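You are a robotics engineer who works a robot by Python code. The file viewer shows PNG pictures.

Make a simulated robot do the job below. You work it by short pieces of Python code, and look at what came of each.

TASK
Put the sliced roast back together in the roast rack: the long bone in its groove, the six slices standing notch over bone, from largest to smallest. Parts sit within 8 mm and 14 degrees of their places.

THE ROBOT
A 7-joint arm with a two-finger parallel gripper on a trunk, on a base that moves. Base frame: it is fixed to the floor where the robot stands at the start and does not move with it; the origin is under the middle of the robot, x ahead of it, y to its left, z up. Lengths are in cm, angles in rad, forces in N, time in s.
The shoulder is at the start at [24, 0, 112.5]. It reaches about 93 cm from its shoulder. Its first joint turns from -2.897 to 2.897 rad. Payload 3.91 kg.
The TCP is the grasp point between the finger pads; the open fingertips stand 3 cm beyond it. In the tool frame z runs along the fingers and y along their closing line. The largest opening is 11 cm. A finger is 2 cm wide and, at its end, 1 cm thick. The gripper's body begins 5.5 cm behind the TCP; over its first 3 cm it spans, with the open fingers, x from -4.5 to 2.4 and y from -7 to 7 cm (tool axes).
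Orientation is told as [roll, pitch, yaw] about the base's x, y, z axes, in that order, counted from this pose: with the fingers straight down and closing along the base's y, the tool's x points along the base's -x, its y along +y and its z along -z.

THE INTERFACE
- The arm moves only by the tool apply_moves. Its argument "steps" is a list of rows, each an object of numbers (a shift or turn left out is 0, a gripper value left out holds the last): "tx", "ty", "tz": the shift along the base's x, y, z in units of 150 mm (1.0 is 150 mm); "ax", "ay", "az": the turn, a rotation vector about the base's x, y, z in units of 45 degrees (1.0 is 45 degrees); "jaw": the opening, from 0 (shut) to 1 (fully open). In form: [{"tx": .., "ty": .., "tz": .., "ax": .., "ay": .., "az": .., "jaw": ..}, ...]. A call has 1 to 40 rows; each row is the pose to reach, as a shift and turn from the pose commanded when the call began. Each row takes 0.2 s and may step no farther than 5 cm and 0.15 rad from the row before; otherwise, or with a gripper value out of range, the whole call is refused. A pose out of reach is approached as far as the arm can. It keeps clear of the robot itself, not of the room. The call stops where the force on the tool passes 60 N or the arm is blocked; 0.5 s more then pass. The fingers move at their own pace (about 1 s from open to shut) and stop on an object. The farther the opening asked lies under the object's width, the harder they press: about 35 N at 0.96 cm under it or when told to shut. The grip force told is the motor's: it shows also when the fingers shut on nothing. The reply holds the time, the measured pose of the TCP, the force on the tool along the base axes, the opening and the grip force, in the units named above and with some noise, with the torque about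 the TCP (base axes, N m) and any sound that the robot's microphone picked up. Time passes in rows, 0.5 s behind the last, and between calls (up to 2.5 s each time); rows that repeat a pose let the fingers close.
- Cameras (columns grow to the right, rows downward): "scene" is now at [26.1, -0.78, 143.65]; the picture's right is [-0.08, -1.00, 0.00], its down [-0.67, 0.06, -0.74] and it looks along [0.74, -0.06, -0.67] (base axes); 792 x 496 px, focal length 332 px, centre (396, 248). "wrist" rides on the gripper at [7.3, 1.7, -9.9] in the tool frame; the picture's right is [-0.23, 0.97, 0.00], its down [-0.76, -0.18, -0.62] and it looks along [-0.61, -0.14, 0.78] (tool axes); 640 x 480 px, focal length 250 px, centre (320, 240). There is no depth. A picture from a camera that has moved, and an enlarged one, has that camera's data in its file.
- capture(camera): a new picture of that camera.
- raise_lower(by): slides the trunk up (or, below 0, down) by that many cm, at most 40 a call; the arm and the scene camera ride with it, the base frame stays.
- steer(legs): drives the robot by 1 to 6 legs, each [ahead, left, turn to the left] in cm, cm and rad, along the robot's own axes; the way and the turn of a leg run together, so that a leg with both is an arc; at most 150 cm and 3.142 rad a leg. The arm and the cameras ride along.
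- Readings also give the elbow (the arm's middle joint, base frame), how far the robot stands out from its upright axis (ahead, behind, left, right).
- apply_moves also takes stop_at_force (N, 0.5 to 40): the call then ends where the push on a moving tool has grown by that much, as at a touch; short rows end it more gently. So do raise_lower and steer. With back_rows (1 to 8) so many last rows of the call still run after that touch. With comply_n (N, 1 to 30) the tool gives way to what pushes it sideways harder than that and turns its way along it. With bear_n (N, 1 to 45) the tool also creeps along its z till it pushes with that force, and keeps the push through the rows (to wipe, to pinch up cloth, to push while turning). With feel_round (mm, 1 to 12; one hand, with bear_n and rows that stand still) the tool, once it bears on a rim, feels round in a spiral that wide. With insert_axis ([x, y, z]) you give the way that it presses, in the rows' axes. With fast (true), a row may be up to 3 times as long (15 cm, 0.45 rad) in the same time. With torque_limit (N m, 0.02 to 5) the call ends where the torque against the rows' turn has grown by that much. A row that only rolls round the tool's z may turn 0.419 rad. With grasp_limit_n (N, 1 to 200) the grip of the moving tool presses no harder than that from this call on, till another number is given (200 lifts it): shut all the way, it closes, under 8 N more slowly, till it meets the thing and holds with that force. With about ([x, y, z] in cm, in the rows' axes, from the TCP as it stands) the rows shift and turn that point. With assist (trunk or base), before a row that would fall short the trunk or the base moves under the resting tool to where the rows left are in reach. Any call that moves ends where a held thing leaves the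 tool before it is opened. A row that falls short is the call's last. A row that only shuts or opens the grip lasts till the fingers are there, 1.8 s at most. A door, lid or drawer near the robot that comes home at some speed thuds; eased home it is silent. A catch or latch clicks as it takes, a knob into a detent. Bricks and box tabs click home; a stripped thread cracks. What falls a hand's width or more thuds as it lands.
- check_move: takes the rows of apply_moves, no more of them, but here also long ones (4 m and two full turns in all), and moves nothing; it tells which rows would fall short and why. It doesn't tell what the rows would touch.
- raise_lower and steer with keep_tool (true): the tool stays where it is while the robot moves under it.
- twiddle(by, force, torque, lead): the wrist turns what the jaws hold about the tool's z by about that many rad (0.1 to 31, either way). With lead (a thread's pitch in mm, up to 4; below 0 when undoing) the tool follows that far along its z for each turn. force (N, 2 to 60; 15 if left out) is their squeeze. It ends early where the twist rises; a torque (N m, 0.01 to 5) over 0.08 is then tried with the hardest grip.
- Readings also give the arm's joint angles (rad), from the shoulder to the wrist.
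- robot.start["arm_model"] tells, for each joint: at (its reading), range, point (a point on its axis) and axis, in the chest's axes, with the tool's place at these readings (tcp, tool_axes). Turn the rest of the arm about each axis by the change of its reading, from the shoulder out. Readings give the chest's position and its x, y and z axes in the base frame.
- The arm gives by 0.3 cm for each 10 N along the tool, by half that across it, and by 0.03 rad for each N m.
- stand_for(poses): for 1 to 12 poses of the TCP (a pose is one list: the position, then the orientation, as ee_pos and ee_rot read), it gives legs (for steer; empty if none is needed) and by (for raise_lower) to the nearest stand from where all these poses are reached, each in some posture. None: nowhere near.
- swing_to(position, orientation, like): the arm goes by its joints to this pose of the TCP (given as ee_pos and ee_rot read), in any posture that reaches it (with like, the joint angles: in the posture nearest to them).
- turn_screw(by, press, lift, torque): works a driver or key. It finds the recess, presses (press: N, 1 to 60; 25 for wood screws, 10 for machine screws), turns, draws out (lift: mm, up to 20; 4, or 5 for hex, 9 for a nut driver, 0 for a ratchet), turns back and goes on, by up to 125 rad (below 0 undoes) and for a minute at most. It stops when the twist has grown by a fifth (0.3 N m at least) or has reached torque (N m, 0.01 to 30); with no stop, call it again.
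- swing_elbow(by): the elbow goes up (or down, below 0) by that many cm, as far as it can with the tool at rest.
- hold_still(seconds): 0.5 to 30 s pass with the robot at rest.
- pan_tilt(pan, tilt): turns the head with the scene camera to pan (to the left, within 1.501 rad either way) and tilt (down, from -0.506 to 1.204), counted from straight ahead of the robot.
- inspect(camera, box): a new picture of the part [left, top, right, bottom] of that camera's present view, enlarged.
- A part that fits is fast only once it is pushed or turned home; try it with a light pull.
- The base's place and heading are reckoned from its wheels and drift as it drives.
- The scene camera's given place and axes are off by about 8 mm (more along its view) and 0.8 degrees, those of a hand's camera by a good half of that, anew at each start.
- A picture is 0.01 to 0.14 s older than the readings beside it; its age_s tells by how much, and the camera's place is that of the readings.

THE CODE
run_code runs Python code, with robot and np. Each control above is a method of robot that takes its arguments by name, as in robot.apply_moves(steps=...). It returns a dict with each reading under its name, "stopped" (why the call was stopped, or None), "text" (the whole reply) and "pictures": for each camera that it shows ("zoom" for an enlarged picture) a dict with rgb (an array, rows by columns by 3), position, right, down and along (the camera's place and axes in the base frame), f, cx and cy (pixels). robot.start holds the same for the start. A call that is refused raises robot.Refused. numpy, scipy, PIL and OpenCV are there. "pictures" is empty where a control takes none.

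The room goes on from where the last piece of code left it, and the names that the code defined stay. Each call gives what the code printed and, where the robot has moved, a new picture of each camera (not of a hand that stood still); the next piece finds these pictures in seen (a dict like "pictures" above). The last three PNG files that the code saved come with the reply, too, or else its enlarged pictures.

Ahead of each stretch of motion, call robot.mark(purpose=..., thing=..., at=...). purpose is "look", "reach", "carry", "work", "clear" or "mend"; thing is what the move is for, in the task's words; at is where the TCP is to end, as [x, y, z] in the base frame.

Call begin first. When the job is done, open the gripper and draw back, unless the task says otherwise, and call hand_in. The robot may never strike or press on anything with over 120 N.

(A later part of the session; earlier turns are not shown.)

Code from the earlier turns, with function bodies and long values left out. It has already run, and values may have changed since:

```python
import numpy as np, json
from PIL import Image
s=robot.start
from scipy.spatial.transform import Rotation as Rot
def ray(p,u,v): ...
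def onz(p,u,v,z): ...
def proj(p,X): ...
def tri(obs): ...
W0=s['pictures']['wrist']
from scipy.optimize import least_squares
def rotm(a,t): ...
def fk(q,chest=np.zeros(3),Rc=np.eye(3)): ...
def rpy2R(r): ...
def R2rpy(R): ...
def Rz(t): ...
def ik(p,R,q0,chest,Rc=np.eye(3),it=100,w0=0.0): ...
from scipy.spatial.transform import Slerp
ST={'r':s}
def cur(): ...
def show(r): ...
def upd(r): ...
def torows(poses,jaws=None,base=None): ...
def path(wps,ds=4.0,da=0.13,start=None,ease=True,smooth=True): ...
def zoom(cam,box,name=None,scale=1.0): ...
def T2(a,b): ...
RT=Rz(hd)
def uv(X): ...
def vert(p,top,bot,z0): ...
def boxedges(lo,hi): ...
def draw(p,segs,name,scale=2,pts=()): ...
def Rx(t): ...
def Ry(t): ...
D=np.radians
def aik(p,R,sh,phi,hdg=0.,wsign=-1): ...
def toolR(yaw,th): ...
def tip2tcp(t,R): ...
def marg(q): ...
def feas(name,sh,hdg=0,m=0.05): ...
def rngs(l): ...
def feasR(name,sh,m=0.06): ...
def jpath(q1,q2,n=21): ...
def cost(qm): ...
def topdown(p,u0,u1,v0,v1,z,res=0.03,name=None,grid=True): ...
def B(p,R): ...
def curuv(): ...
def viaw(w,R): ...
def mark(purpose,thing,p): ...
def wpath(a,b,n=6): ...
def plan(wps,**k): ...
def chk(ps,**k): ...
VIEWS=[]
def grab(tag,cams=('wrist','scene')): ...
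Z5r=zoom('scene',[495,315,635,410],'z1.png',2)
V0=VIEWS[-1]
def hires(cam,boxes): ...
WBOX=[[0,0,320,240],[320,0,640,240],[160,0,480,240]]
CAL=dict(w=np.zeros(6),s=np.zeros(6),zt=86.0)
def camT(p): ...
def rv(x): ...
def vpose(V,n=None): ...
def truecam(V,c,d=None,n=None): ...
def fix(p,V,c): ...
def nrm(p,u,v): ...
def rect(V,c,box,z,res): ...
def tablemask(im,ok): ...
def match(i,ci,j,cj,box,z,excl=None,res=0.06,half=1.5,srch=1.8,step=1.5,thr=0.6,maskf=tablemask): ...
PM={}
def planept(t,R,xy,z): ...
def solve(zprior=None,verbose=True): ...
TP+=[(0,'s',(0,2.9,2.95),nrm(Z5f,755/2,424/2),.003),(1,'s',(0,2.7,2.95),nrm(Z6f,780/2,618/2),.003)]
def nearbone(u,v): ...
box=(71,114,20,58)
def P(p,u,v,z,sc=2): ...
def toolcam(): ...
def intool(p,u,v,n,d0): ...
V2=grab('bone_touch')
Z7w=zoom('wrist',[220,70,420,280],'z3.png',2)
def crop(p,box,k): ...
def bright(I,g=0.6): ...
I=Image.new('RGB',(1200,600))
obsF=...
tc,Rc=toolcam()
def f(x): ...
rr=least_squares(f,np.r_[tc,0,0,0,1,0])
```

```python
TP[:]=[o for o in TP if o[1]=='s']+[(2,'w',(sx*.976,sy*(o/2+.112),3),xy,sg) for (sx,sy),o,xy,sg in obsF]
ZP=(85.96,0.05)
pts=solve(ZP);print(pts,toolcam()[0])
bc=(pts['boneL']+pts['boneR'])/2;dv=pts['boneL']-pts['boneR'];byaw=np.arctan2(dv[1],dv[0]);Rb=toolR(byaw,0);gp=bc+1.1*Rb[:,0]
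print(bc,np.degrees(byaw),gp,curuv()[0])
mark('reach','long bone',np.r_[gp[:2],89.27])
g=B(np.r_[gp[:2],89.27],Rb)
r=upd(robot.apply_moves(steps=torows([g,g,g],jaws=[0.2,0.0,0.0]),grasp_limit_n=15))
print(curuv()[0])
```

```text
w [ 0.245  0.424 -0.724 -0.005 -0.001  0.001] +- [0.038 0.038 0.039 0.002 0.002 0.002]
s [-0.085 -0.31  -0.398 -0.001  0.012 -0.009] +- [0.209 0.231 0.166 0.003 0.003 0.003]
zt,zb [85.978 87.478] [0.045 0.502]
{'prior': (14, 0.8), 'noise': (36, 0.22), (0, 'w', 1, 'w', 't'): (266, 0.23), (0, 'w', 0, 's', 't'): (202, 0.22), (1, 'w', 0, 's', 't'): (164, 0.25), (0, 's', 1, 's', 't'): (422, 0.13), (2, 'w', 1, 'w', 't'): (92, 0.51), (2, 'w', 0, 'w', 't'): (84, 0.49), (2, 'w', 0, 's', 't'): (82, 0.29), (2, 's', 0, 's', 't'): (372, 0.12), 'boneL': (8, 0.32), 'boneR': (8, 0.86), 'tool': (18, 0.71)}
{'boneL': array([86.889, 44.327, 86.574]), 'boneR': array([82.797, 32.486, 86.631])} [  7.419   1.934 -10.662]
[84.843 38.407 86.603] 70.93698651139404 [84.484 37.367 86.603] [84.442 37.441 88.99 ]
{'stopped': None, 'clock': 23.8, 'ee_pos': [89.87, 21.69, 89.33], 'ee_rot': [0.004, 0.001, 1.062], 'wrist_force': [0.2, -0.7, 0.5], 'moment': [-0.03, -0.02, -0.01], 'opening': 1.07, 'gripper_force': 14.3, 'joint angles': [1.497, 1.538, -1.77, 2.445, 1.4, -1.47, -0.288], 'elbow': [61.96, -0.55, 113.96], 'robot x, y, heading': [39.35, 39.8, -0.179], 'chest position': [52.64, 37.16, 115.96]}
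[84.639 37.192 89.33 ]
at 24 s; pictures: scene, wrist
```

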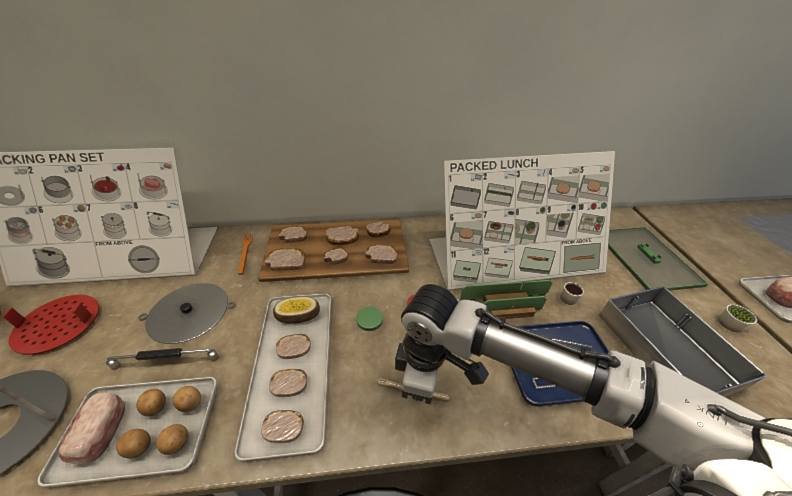

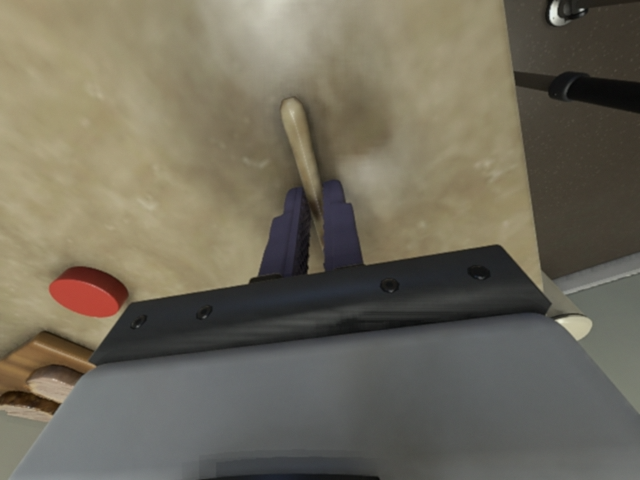

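```python
V3=grab('bone_grip');V3['wz']=hires('wrist',WBOX)
for V in VIEWS:
    t,R=camT(V['wrist']);Rr=rpy2R(V['rot']);print(Rr.T@(t-V['ee']),Rot.from_matrix(Rr.T@R).as_rotvec(),uv(t),uv(V['ee']),V['scene']['position']-np.array(V['chest']))
t,R=camT(W0);Rr=rpy2R(s['ee_rot']);print(Rr.T@(t-s['ee_pos']),Rot.from_matrix(Rr.T@R).as_rotvec())
```

```text
[ 7.307  1.759 -9.936] [-0.476 -0.604  1.725] [ 81.359  32.988 115.09 ] [ 85.452  39.349 105.19 ] [11.76 -3.   31.07]
[ 7.358  1.666 -9.832] [-0.476 -0.605  1.724] [ 80.853  32.298 105.86 ] [84.755 38.757 96.03 ] [11.65 -2.93 31.11]
[ 7.392  1.656 -9.788] [-0.48  -0.604  1.723] [80.52  30.979 98.79 ] [84.442 37.441 88.99 ] [11.78 -2.99 31.04]
[ 7.334  1.817 -9.895] [-0.479 -0.604  1.722] [80.574 30.846 99.24 ] [84.639 37.192 89.33 ] [11.78 -2.99 31.04]
[ 7.34   1.76  -9.667] [-0.476 -0.602  1.723]
at 24 s; pictures: 077_zoom.png, 078_zoom.png, 079_zoom.png
```

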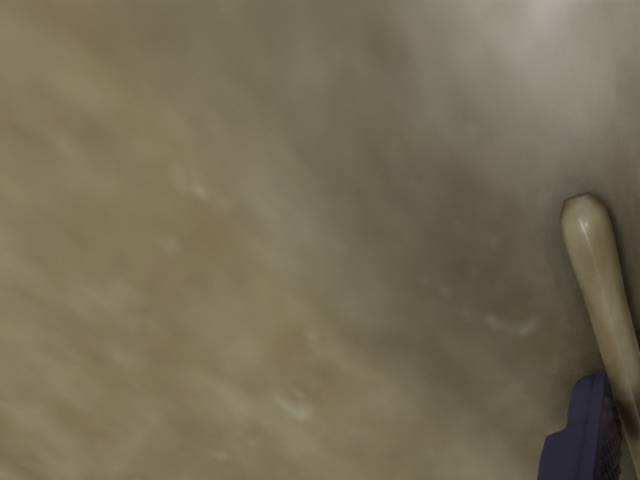

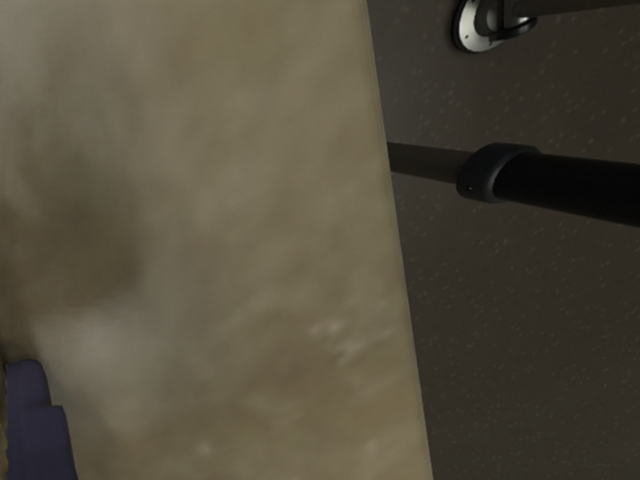

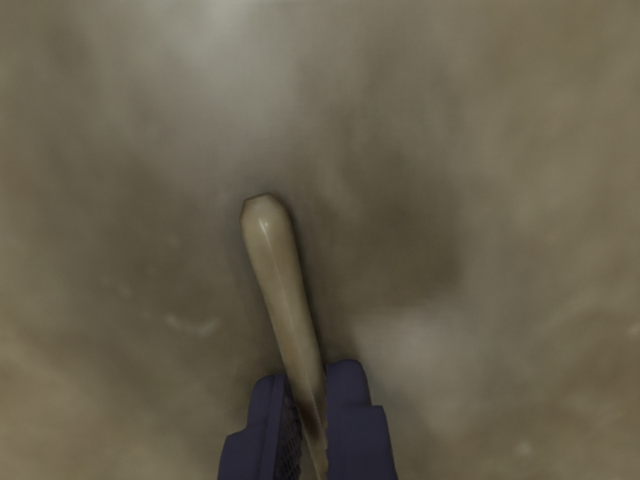

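```python
MT=np.array([7.34,1.73,-9.86]);MR=rv([-0.4774,-0.6038,1.7234])
def fromcam(p):
    t,R=camT(p);Rr=R@MR.T;return t-Rr@MT,Rr
def upd(r,quiet=False):
    ST['r']=r
    p=r['pictures'].get('wrist') if r.get('pictures') else None
    if p is None: p=robot.capture(camera='wrist')['pictures']['wrist']
    ST['pose']=fromcam(p)
    pu,Ru=RT.T@ST['pose'][0],RT.T@ST['pose'][1]
    if not quiet: print('stop:',r['stopped'],'| t',r['clock'],'uv',pu,'rpy',np.degrees(R2rpy(Ru)).round(1),'F',r['wrist_force'],'open',r['opening'],'grip',r['gripper_force'],'q',r['joint angles'],'elbow',uv(r['elbow']).round(0),'chest z',r['chest position'][2])
    return r
def cur(): return ST['pose'][0].copy(),ST['pose'][1].copy()
def grab(tag,wz=None,sz=None):
    r=ST['r'];out={c:robot.capture(camera=c)['pictures'][c] for c in ('wrist','scene')}
    p,R=fromcam(out['wrist'])
    V=dict(tag=tag,ee=p,rot=R2rpy(R),opening=r['opening'],q=r['joint angles'],chest=r['chest position'],**out)
    V['wz']=hires('wrist',WBOX if wz is None else wz);V['sz']=hires('scene',sz or [])
    VIEWS.append(V);print('view',len(VIEWS)-1,tag);return V
for V in VIEWS:
    p,R=fromcam(V['wrist']);V['ee']=p;V['rot']=R2rpy(R);print(uv(p),np.degrees(R2rpy(RT.T@R)))
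upd(ST['r'])
ZP=(VIEWS[2]['ee'][2]-3.0-0.03,0.05)
pts=solve(ZP);print(pts,toolcam()[0])
Zr=fix(Z5r,V0,'s');zf=CAL['zt']+0.4
gin=np.array([P(Zr,*x,zf+.3) for x in [(462,690),(491,765),(1181,618),(1224,690)]]);gc=gin.mean(0);print(gc)
p3,R3=curuv();bone_t=[R3.T@(pts[k]-p3) for k in ('boneL','boneR')];print(bone_t)
bct=(bone_t[0]+bone_t[1])/2;bct[1]=0
Rg=Rz(D(0.9))@Ry(D(-9))@toolR(D(90),0)
def gpose(c): return (np.array(c)-Rg@bct,Rg)
hov=gpose([gc[0]-0.8,gc[1],zf+0.6+5.5])
ps=plan([(p3+[0,-0.5,4],R3),((p3+hov[0])/2*[1,1,0]+[0,0,97],Slerp([0,1],Rot.from_matrix([R3,Rg]))(0.6).as_matrix()),hov],ds=3.5)
if chk(ps):
    mark('carry','long bone',hov[0])
    r=upd(robot.apply_moves(steps=torows(ps)))
    V4=grab('groove_hover',sz=[[480,320,640,420]])
    Z8w=zoom('wrist',[140,20,460,280],'z3.png',2);Z8s=zoom('scene',[500,325,640,415],'z2.png',2)
```

```text
[ 85.444  39.368 105.256] [-0.243 -0.146 70.898]
[84.831 38.71  96.004] [ 0.381 -0.119 70.925]
[84.483 37.39  88.927] [ 0.238 -0.031 71.231]
[84.554 37.243 89.374] [ 0.235 -0.012 71.073]
stop: None | t 23.8 uv [84.554 37.243 89.374] rpy [ 0.2 -0.  71.1] F [0.2, -0.7, 0.5] open 1.07 grip 14.3 q [1.497, 1.538, -1.77, 2.445, 1.4, -1.47, -0.288] elbow [ 61.  10. 114.] chest z 115.96
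w [ 0.183  0.369 -0.685 -0.005 -0.     0.001] +- [0.038 0.038 0.039 0.002 0.002 0.002]
s [-0.049 -0.318 -0.319 -0.001  0.012 -0.01 ] +- [0.209 0.231 0.166 0.003 0.003 0.003]
zt,zb [85.913 87.413] [0.045 0.502]
{'prior': (14, 0.75), 'noise': (36, 0.22), (0, 'w', 1, 'w', 't'): (266, 0.23), (0, 'w', 0, 's', 't'): (202, 0.22), (1, 'w', 0, 's', 't'): (164, 0.25), (0, 's', 1, 's', 't'): (422, 0.13), (2, 'w', 1, 'w', 't'): (92, 0.51), (2, 'w', 0, 'w', 't'): (84, 0.49), (2, 'w', 0, 's', 't'): (82, 0.29), (2, 's', 0, 's', 't'): (372, 0.12), 'boneL': (8, 0.32), 'boneR': (8, 0.86), 'tool': (18, 0.76)}
{'boneL': array([86.925, 44.285, 86.508]), 'boneR': array([82.838, 32.442, 86.569])} [  7.433   1.941 -10.626]
[84.264  7.814 86.613]
[array([-7.43 ,  0.029,  2.868]), array([5.099, 0.055, 2.805])]
12 every row is in reach
stop: stopped in row 7: the held thing left the tool; the commanded pose is now the measured one | t 25.6 uv [84.097 26.6   96.78 ] rpy [-4.1 -0.5 80. ] F [0.6, 0.2, 0.9] open 0.0 grip 2.7 q [1.794, 1.595, -1.538, 2.381, 1.569, -1.517, -0.813] elbow [ 51.  10. 117.] chest z 116.0
view 4 groove_hover
at 26 s; pictures: scene, wrist, z3.png, z2.png
```

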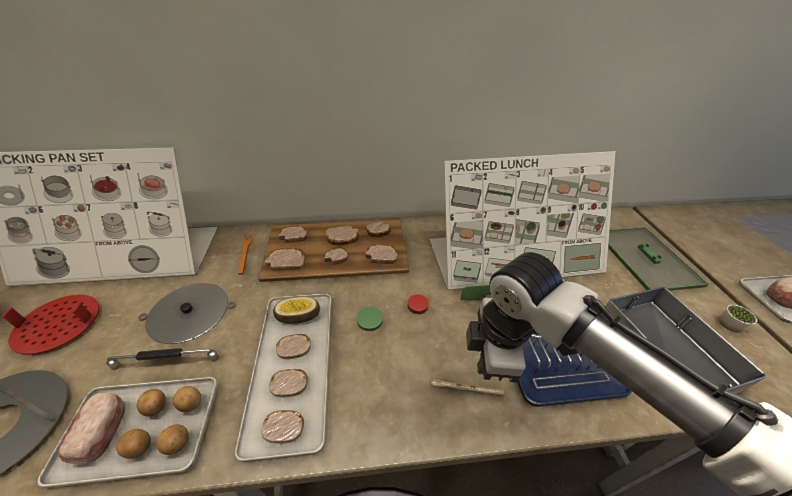

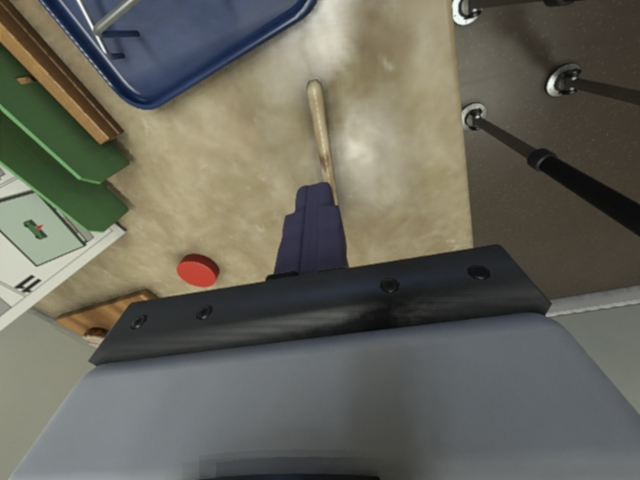

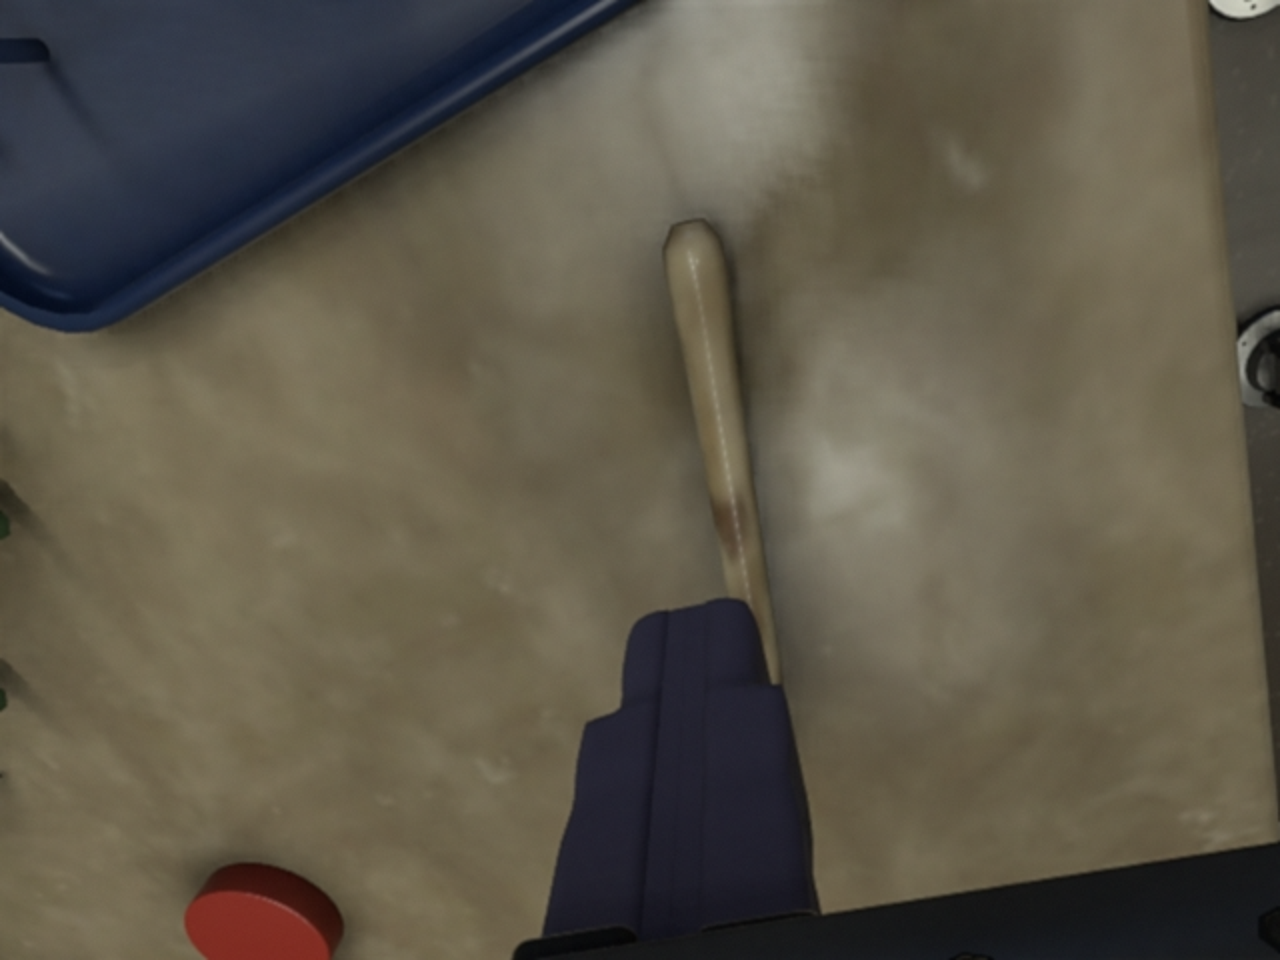

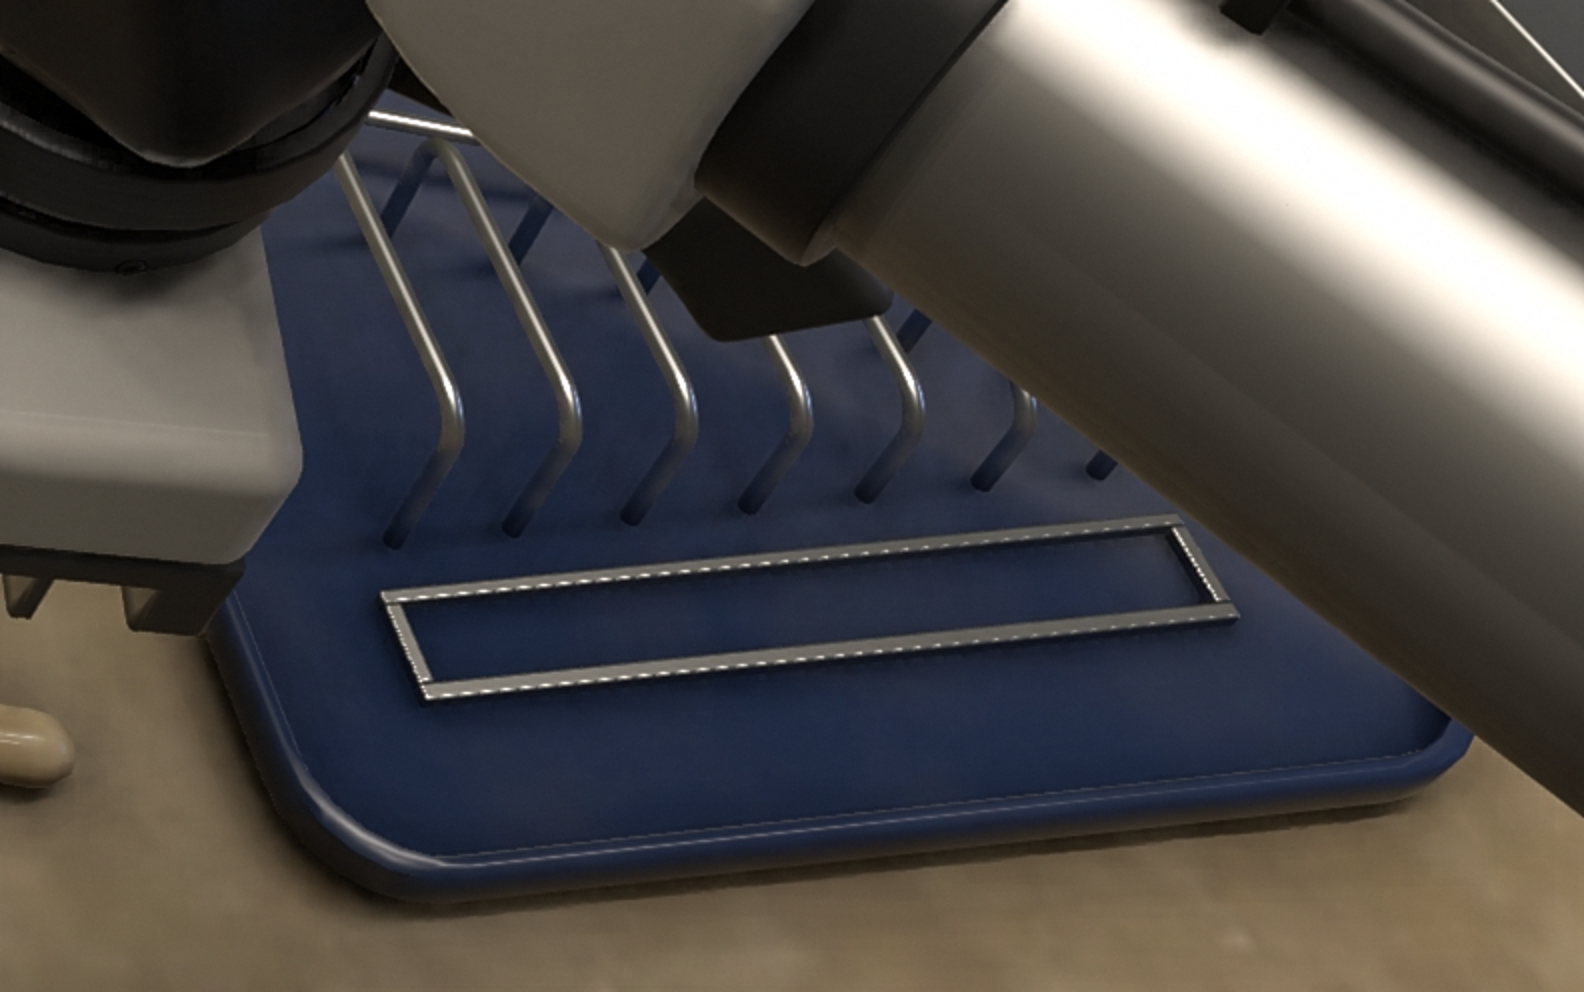

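```python
V4['sz']+=hires('scene',[[320,280,520,405],[380,345,580,470]])
Z8b=zoom('scene',[410,350,530,425],'z1.png',2)
def nearbone2(u,v): return 78<u<88 and 19<v<38
for k in [(4,'w',1,'w'),(4,'w',0,'w'),(4,'w',0,'s'),(4,'s',0,'s')]:
    PM[k+('t',)]=match(*k,(71,114,12,58),CAL['zt'],excl=lambda u,v:nearbone(u,v) or nearbone2(u,v),srch=0.8)
print(solve(ZP))
a=topdown(fix(Z8w,V4,'w'),76,90,18,38,CAL['zt']+.6,res=0.025);b=topdown(fix(Z8b,V4,'s'),76,90,18,38,CAL['zt']+.6,res=0.025)
I=Image.new('RGB',(a.width*2,a.height));I.paste(a,(0,0));I.paste(b,(a.width,0));I.save('z2.png')
```

```text
w [ 0.192  0.408 -0.683 -0.002 -0.001 -0.001] +- [0.033 0.03  0.038 0.002 0.002 0.002]
s [-0.199 -0.152 -0.375  0.002  0.013 -0.013] +- [0.179 0.194 0.149 0.003 0.003 0.003]
zt,zb [85.91 87.41] [0.042 0.502]
{'prior': (14, 0.77), 'noise': (48, 0.41), (0, 'w', 1, 'w', 't'): (266, 0.23), (0, 'w', 0, 's', 't'): (202, 0.22), (1, 'w', 0, 's', 't'): (164, 0.25), (0, 's', 1, 's', 't'): (422, 0.13), (2, 'w', 1, 'w', 't'): (92, 0.51), (2, 'w', 0, 'w', 't'): (84, 0.48), (2, 'w', 0, 's', 't'): (82, 0.3), (2, 's', 0, 's', 't'): (372, 0.12), (4, 'w', 1, 'w', 't'): (76, 0.31), (4, 'w', 0, 'w', 't'): (84, 0.38), (4, 'w', 0, 's', 't'): (134, 0.2), (4, 's', 0, 's', 't'): (436, 0.16), 'boneL': (8, 0.33), 'boneR': (8, 0.9), 'tool': (18, 0.83)}
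{'boneL': array([86.935, 44.257, 86.501]), 'boneR': array([82.866, 32.398, 86.572])}
at 26 s; pictures: z1.png, z2.png
```

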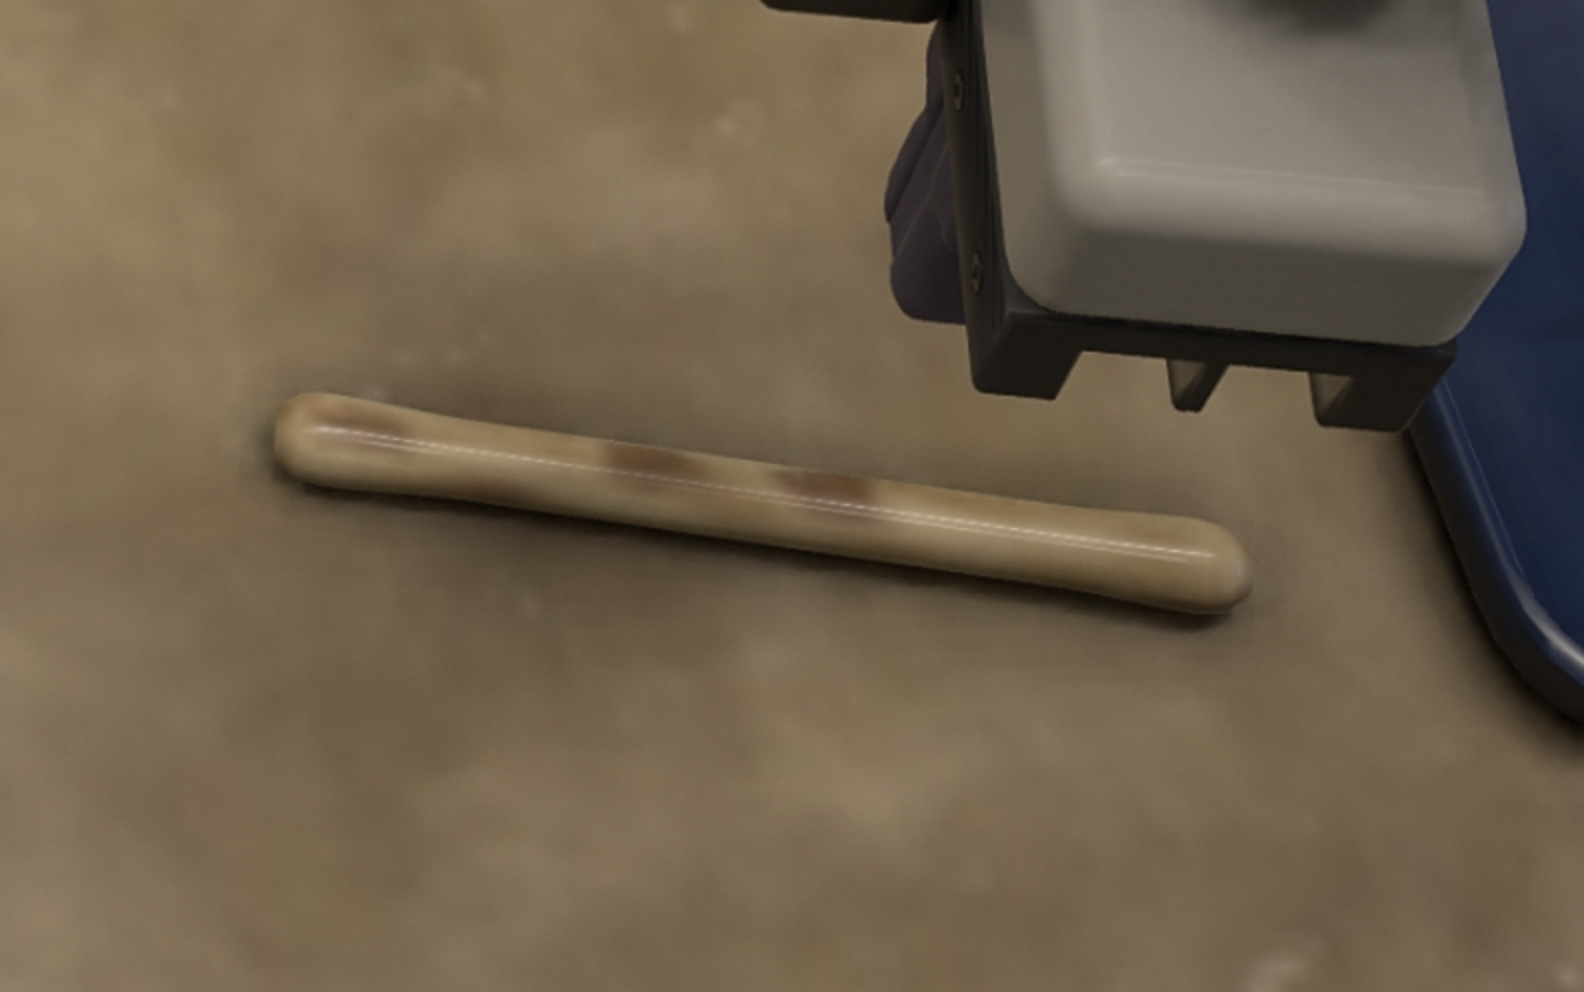

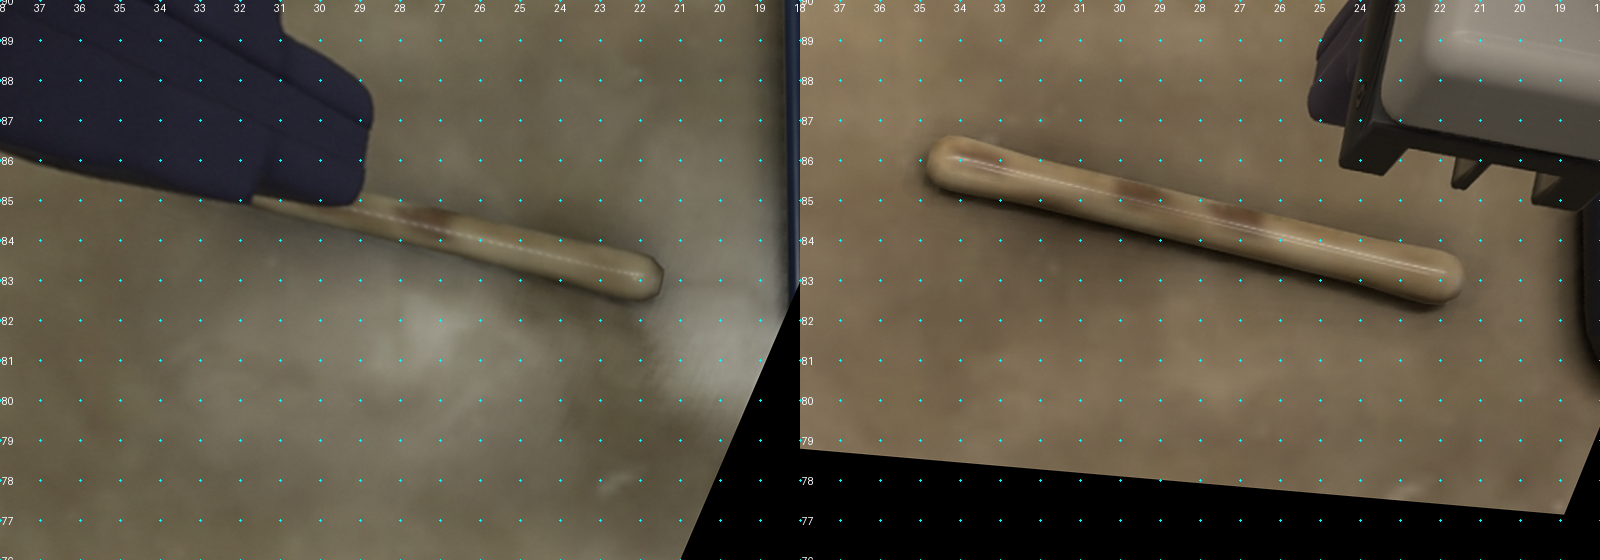

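```python
Zs=fix(Z8b,V4,'s');zc=CAL['zt']+.6
A=P(Zs,320,440,zc);Bq=P(Zs,1203,566,zc);print(A,Bq,P(fix(Z8w,V4,'w'),694,252,zc))
bc=(A+Bq)/2;dv=A-Bq;byaw=np.arctan2(dv[1],dv[0]);Rb=toolR(byaw,0);print(bc,np.degrees(byaw))
ZT=VIEWS[2]['ee'][2]   # TCP height at which the tips touch the table
mark('mend','long bone',np.r_[bc[:2],ZT])
ps=plan([(np.r_[bc[:2],93.5],Rb),(np.r_[bc[:2],ZT+0.6],Rb)],ds=1.8)
r=upd(robot.apply_moves(steps=torows(ps,jaws=[0.27]*len(ps))))
if r['opening']>2.5:
    ps=[B(np.r_[bc[:2],z],Rb) for z in np.arange(ZT+.4,ZT-0.3,-0.12)]
    r=upd(robot.apply_moves(steps=torows(ps),stop_at_force=2.5))
    Z9w=zoom('wrist',[220,70,420,280],'z3.png',1.5)
```

```text
[85.916 34.17  86.51 ] [83.068 22.074 86.51 ] [83.04  21.975 86.51 ]
[84.492 28.122 86.51 ] 76.75050121036806
stop: None | t 27.1 uv [84.479 27.981 89.652] rpy [ 0.1 -0.2 76.7] F [-0.2, 0.4, -0.7] open 3.01 grip 0.1 q [1.709, 1.539, -1.73, 2.339, 1.44, -1.478, -0.707] elbow [ 54.  10. 114.] chest z 115.59
stop: stopped in row 5: the force on the tool changed by as much as was asked; the commanded pose now lies on the row's line, as far along as the tool got | t 28.6 uv [84.621 28.346 88.953] rpy [ 0.1 -0.2 76.7] F [-0.6, -0.1, 0.6] open 3.01 grip 0.0 q [1.698, 1.539, -1.751, 2.337, 1.426, -1.464, -0.696] elbow [ 54.  10. 114.] chest z 115.64
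at 29 s; pictures: scene, wrist, z3.png
```

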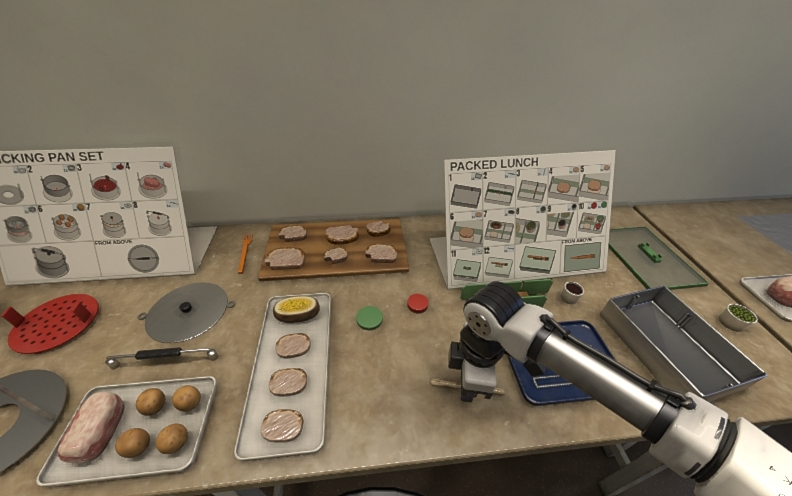

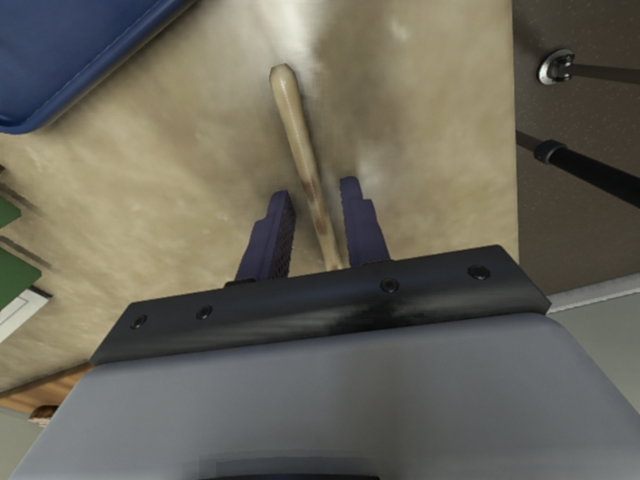

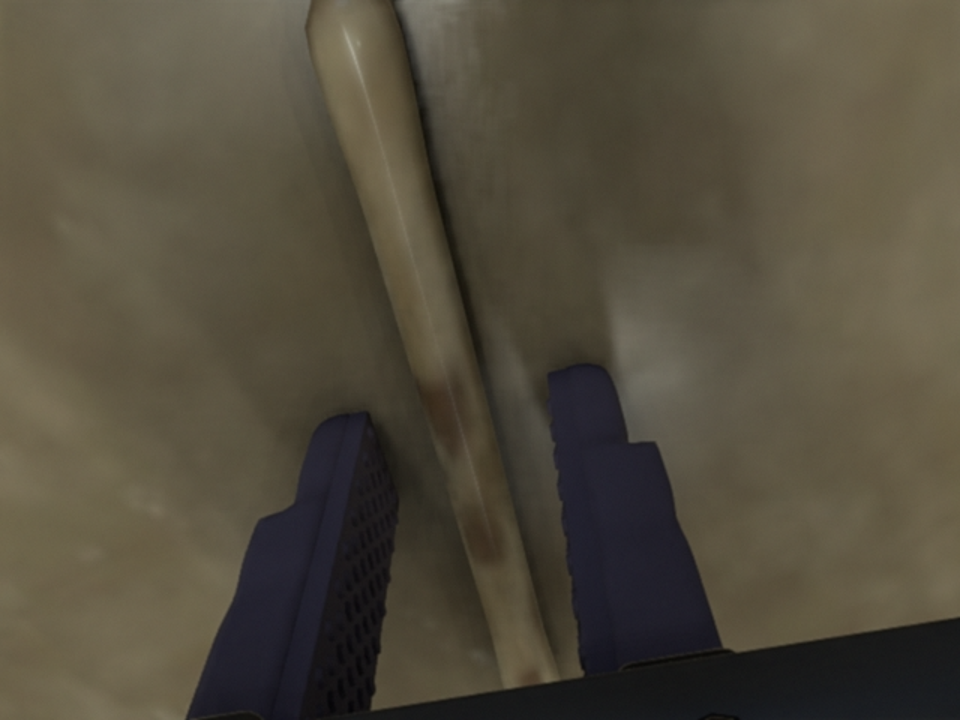

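```python
mark('mend','long bone',curuv()[0])
r=upd(robot.apply_moves(steps=[dict(jaw=0.0)],grasp_limit_n=20))
ST['cmd']=cur()
V5=grab('bone_grip2')
Z10w=zoom('wrist',[200,40,440,290],'z3.png',2)
```

```text
stop: None | t 29.9 uv [84.622 28.347 88.953] rpy [ 0.1 -0.2 76.7] F [-0.3, -0.2, 0.2] open 1.04 grip 17.4 q [1.698, 1.539, -1.751, 2.337, 1.426, -1.464, -0.696] elbow [ 54.  10. 114.] chest z 115.65
view 5 bone_grip2
at 30 s; pictures: scene, wrist, z3.png
```

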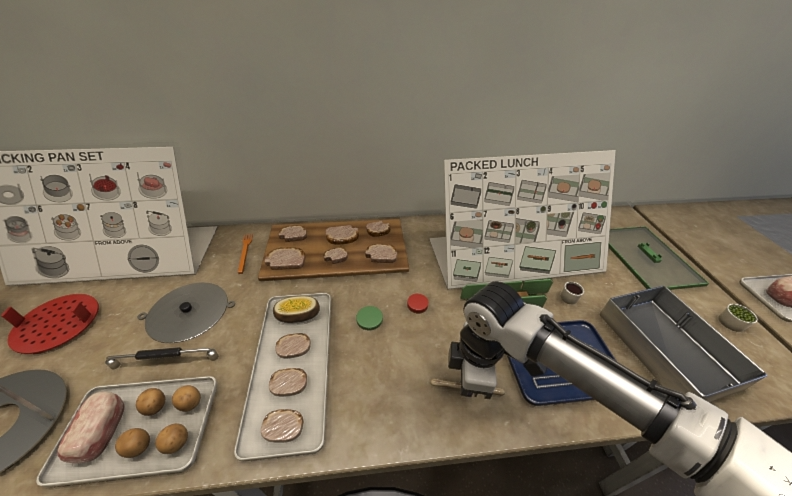

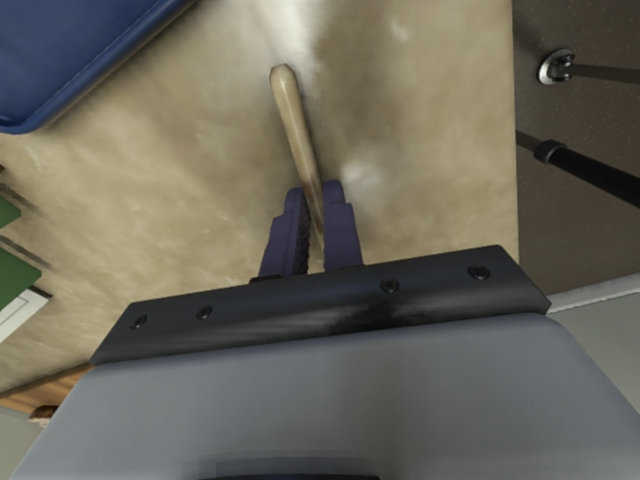

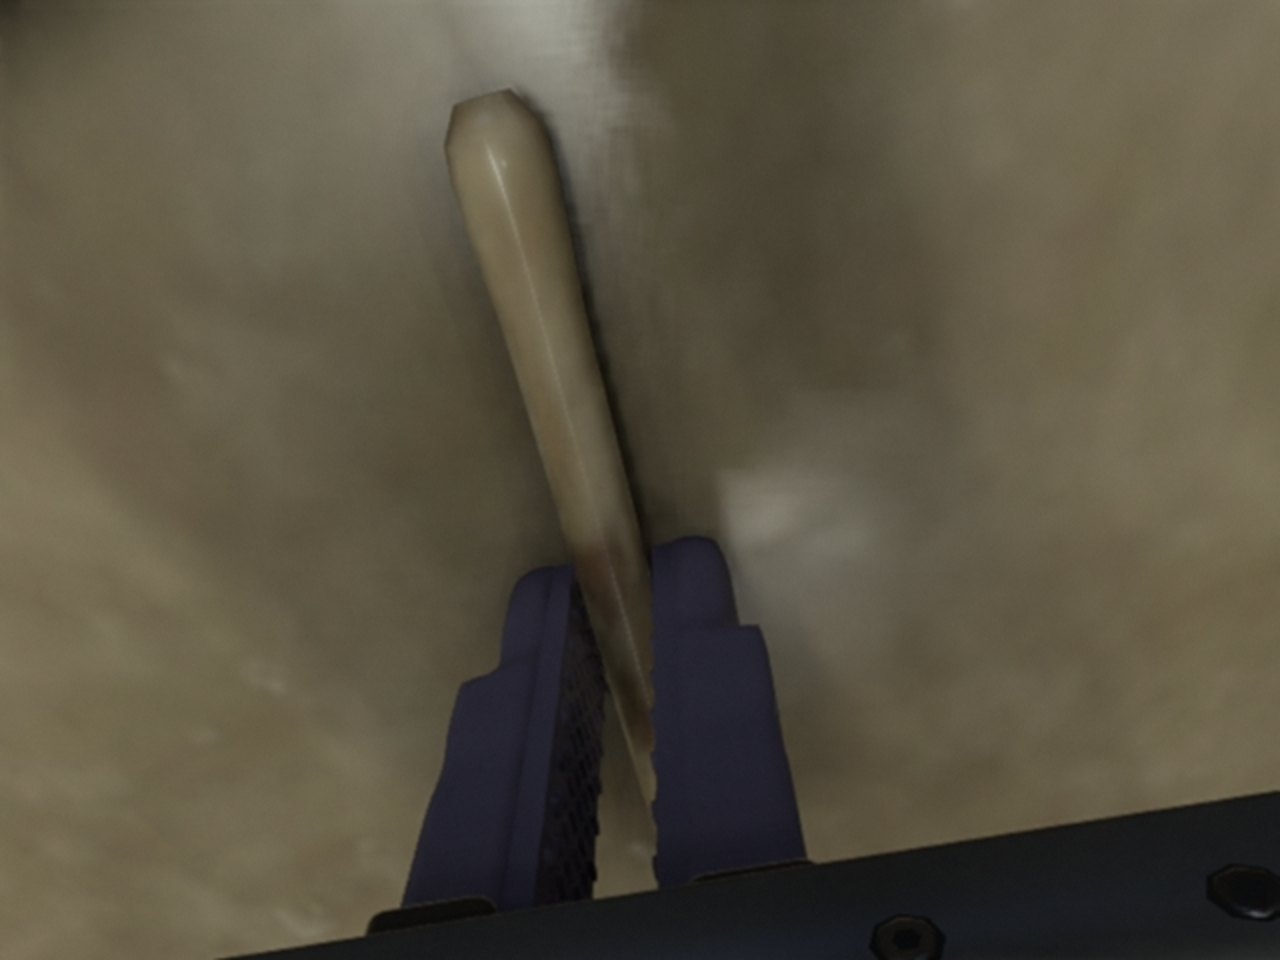

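```python
def go(wps,jaws=None,ds=3.5,da=0.13,check=True,**k):
    """move along uv waypoints from the commanded pose"""
    ps=path([B(*w) for w in wps],ds=ds,da=da,start=ST['cmd'])
    return run(ps,jaws,check,**k)
def run(ps,jaws=None,check=True,**k):
    if jaws is not None and np.isscalar(jaws): jaws=[jaws]*len(ps)
    elif callable(jaws): jaws=[jaws((i+1)/len(ps)) for i in range(len(ps))]
    rows=torows(ps,jaws,base=ST['cmd'])
    if check:
        t=robot.check_move(steps=rows)['text']
        if not t.startswith('every row'): print(len(rows),t);raise RuntimeError('not in reach')
    r=upd(robot.apply_moves(steps=rows,**k))
    if r['stopped'] is None:
        ST['cmd']=ps[-1];print('   rows',len(rows),'err',RT.T@(cur()[0]-ps[-1][0]),np.degrees(RT.T@Rot.from_matrix(cur()[1]@ps[-1][1].T).as_rotvec()).round(2))
    else: ST['cmd']=cur()
    return r
p3,R3=curuv()
bR=intool(Z10w,499/2,137/2,(0,0,1),2.42);print('right end in tool',bR)
bct=np.array([bR[0]-6.24,0,2.42]);print(bct)
Rg=Rz(D(0.9))@Ry(D(-8))@toolR(D(90),0)
mark('carry','long bone',gpose([83.2,26,89.2])[0])
r=go([(p3+[0,0,1.0],R3),gpose([83.3,26.5,89.0])],ds=0.8,da=0.07)
Z11w=zoom('wrist',[200,40,440,290],'z3.png',2)
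```

```text
right end in tool [6.573 0.067 2.42 ]
[0.333 0.    2.42 ]
stop: None | t 31.8 uv [82.753 26.833 91.358] rpy [-8.2  0.2 90.9] F [-0.1, -0.4, -0.5] open 1.03 grip 17.8 q [1.871, 1.553, -1.696, 2.442, 1.384, -1.384, -1.009] elbow [ 48.  10. 115.] chest z 115.65
   rows 7 err [-0.205  0.006 -0.038] [-0.17 -0.25  0.04]
at 32 s; pictures: scene, wrist, z3.png
```

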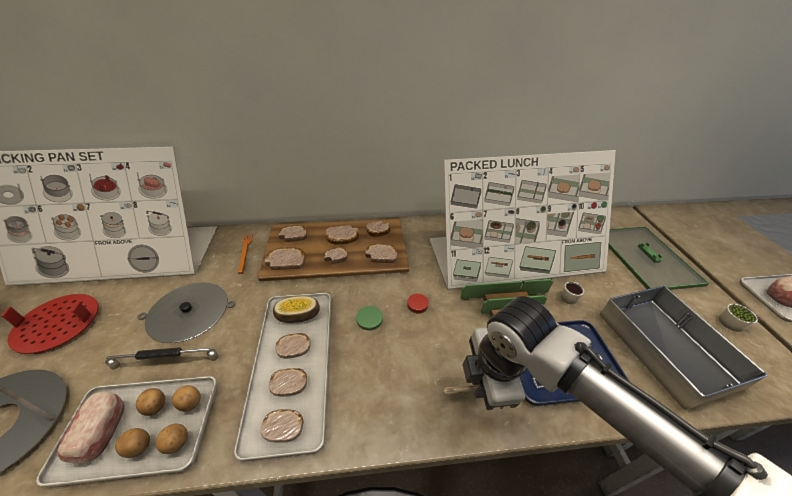

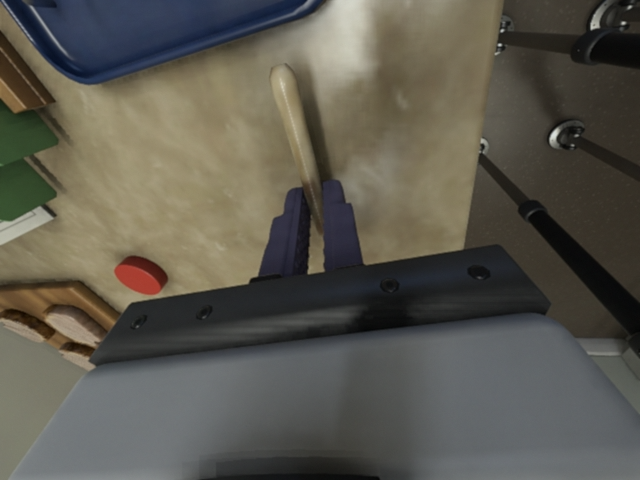

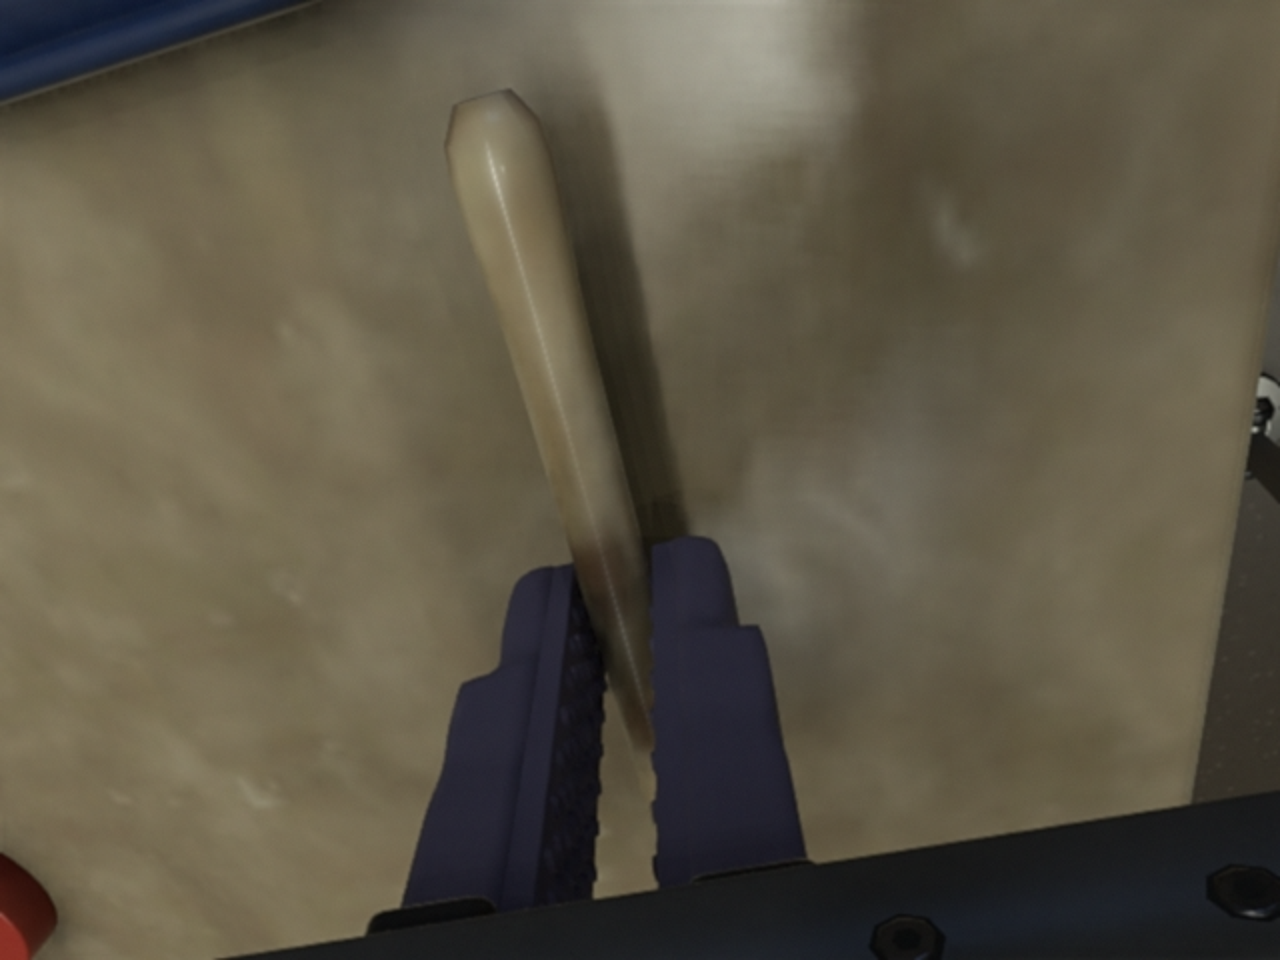

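```python
g=gpose([83.5,7.9,88.8]);mark('carry','long bone',g[0])
r=go([gpose([83.3,16,89.3]),g],ds=3)
V6=grab('groove_hover',sz=[[480,320,640,420]])
Z12w=zoom('wrist',[60,0,420,300],'z3.png',2);Z12s=zoom('scene',[500,335,640,425],'z2.png',1.5)
```

```text
stop: None | t 33.9 uv [83.004  8.254 91.16 ] rpy [-8.   0.1 90.9] F [0.1, -0.3, 0.3] open 1.03 grip 17.6 q [1.977, 1.531, -1.67, 1.986, 1.492, -1.353, -1.58] elbow [ 44.  12. 114.] chest z 116.38
   rows 8 err [-0.154  0.026 -0.036] [-0.14 -0.03 -0.02]
view 6 groove_hover
at 34 s; pictures: scene, wrist, z3.png, z2.png
```

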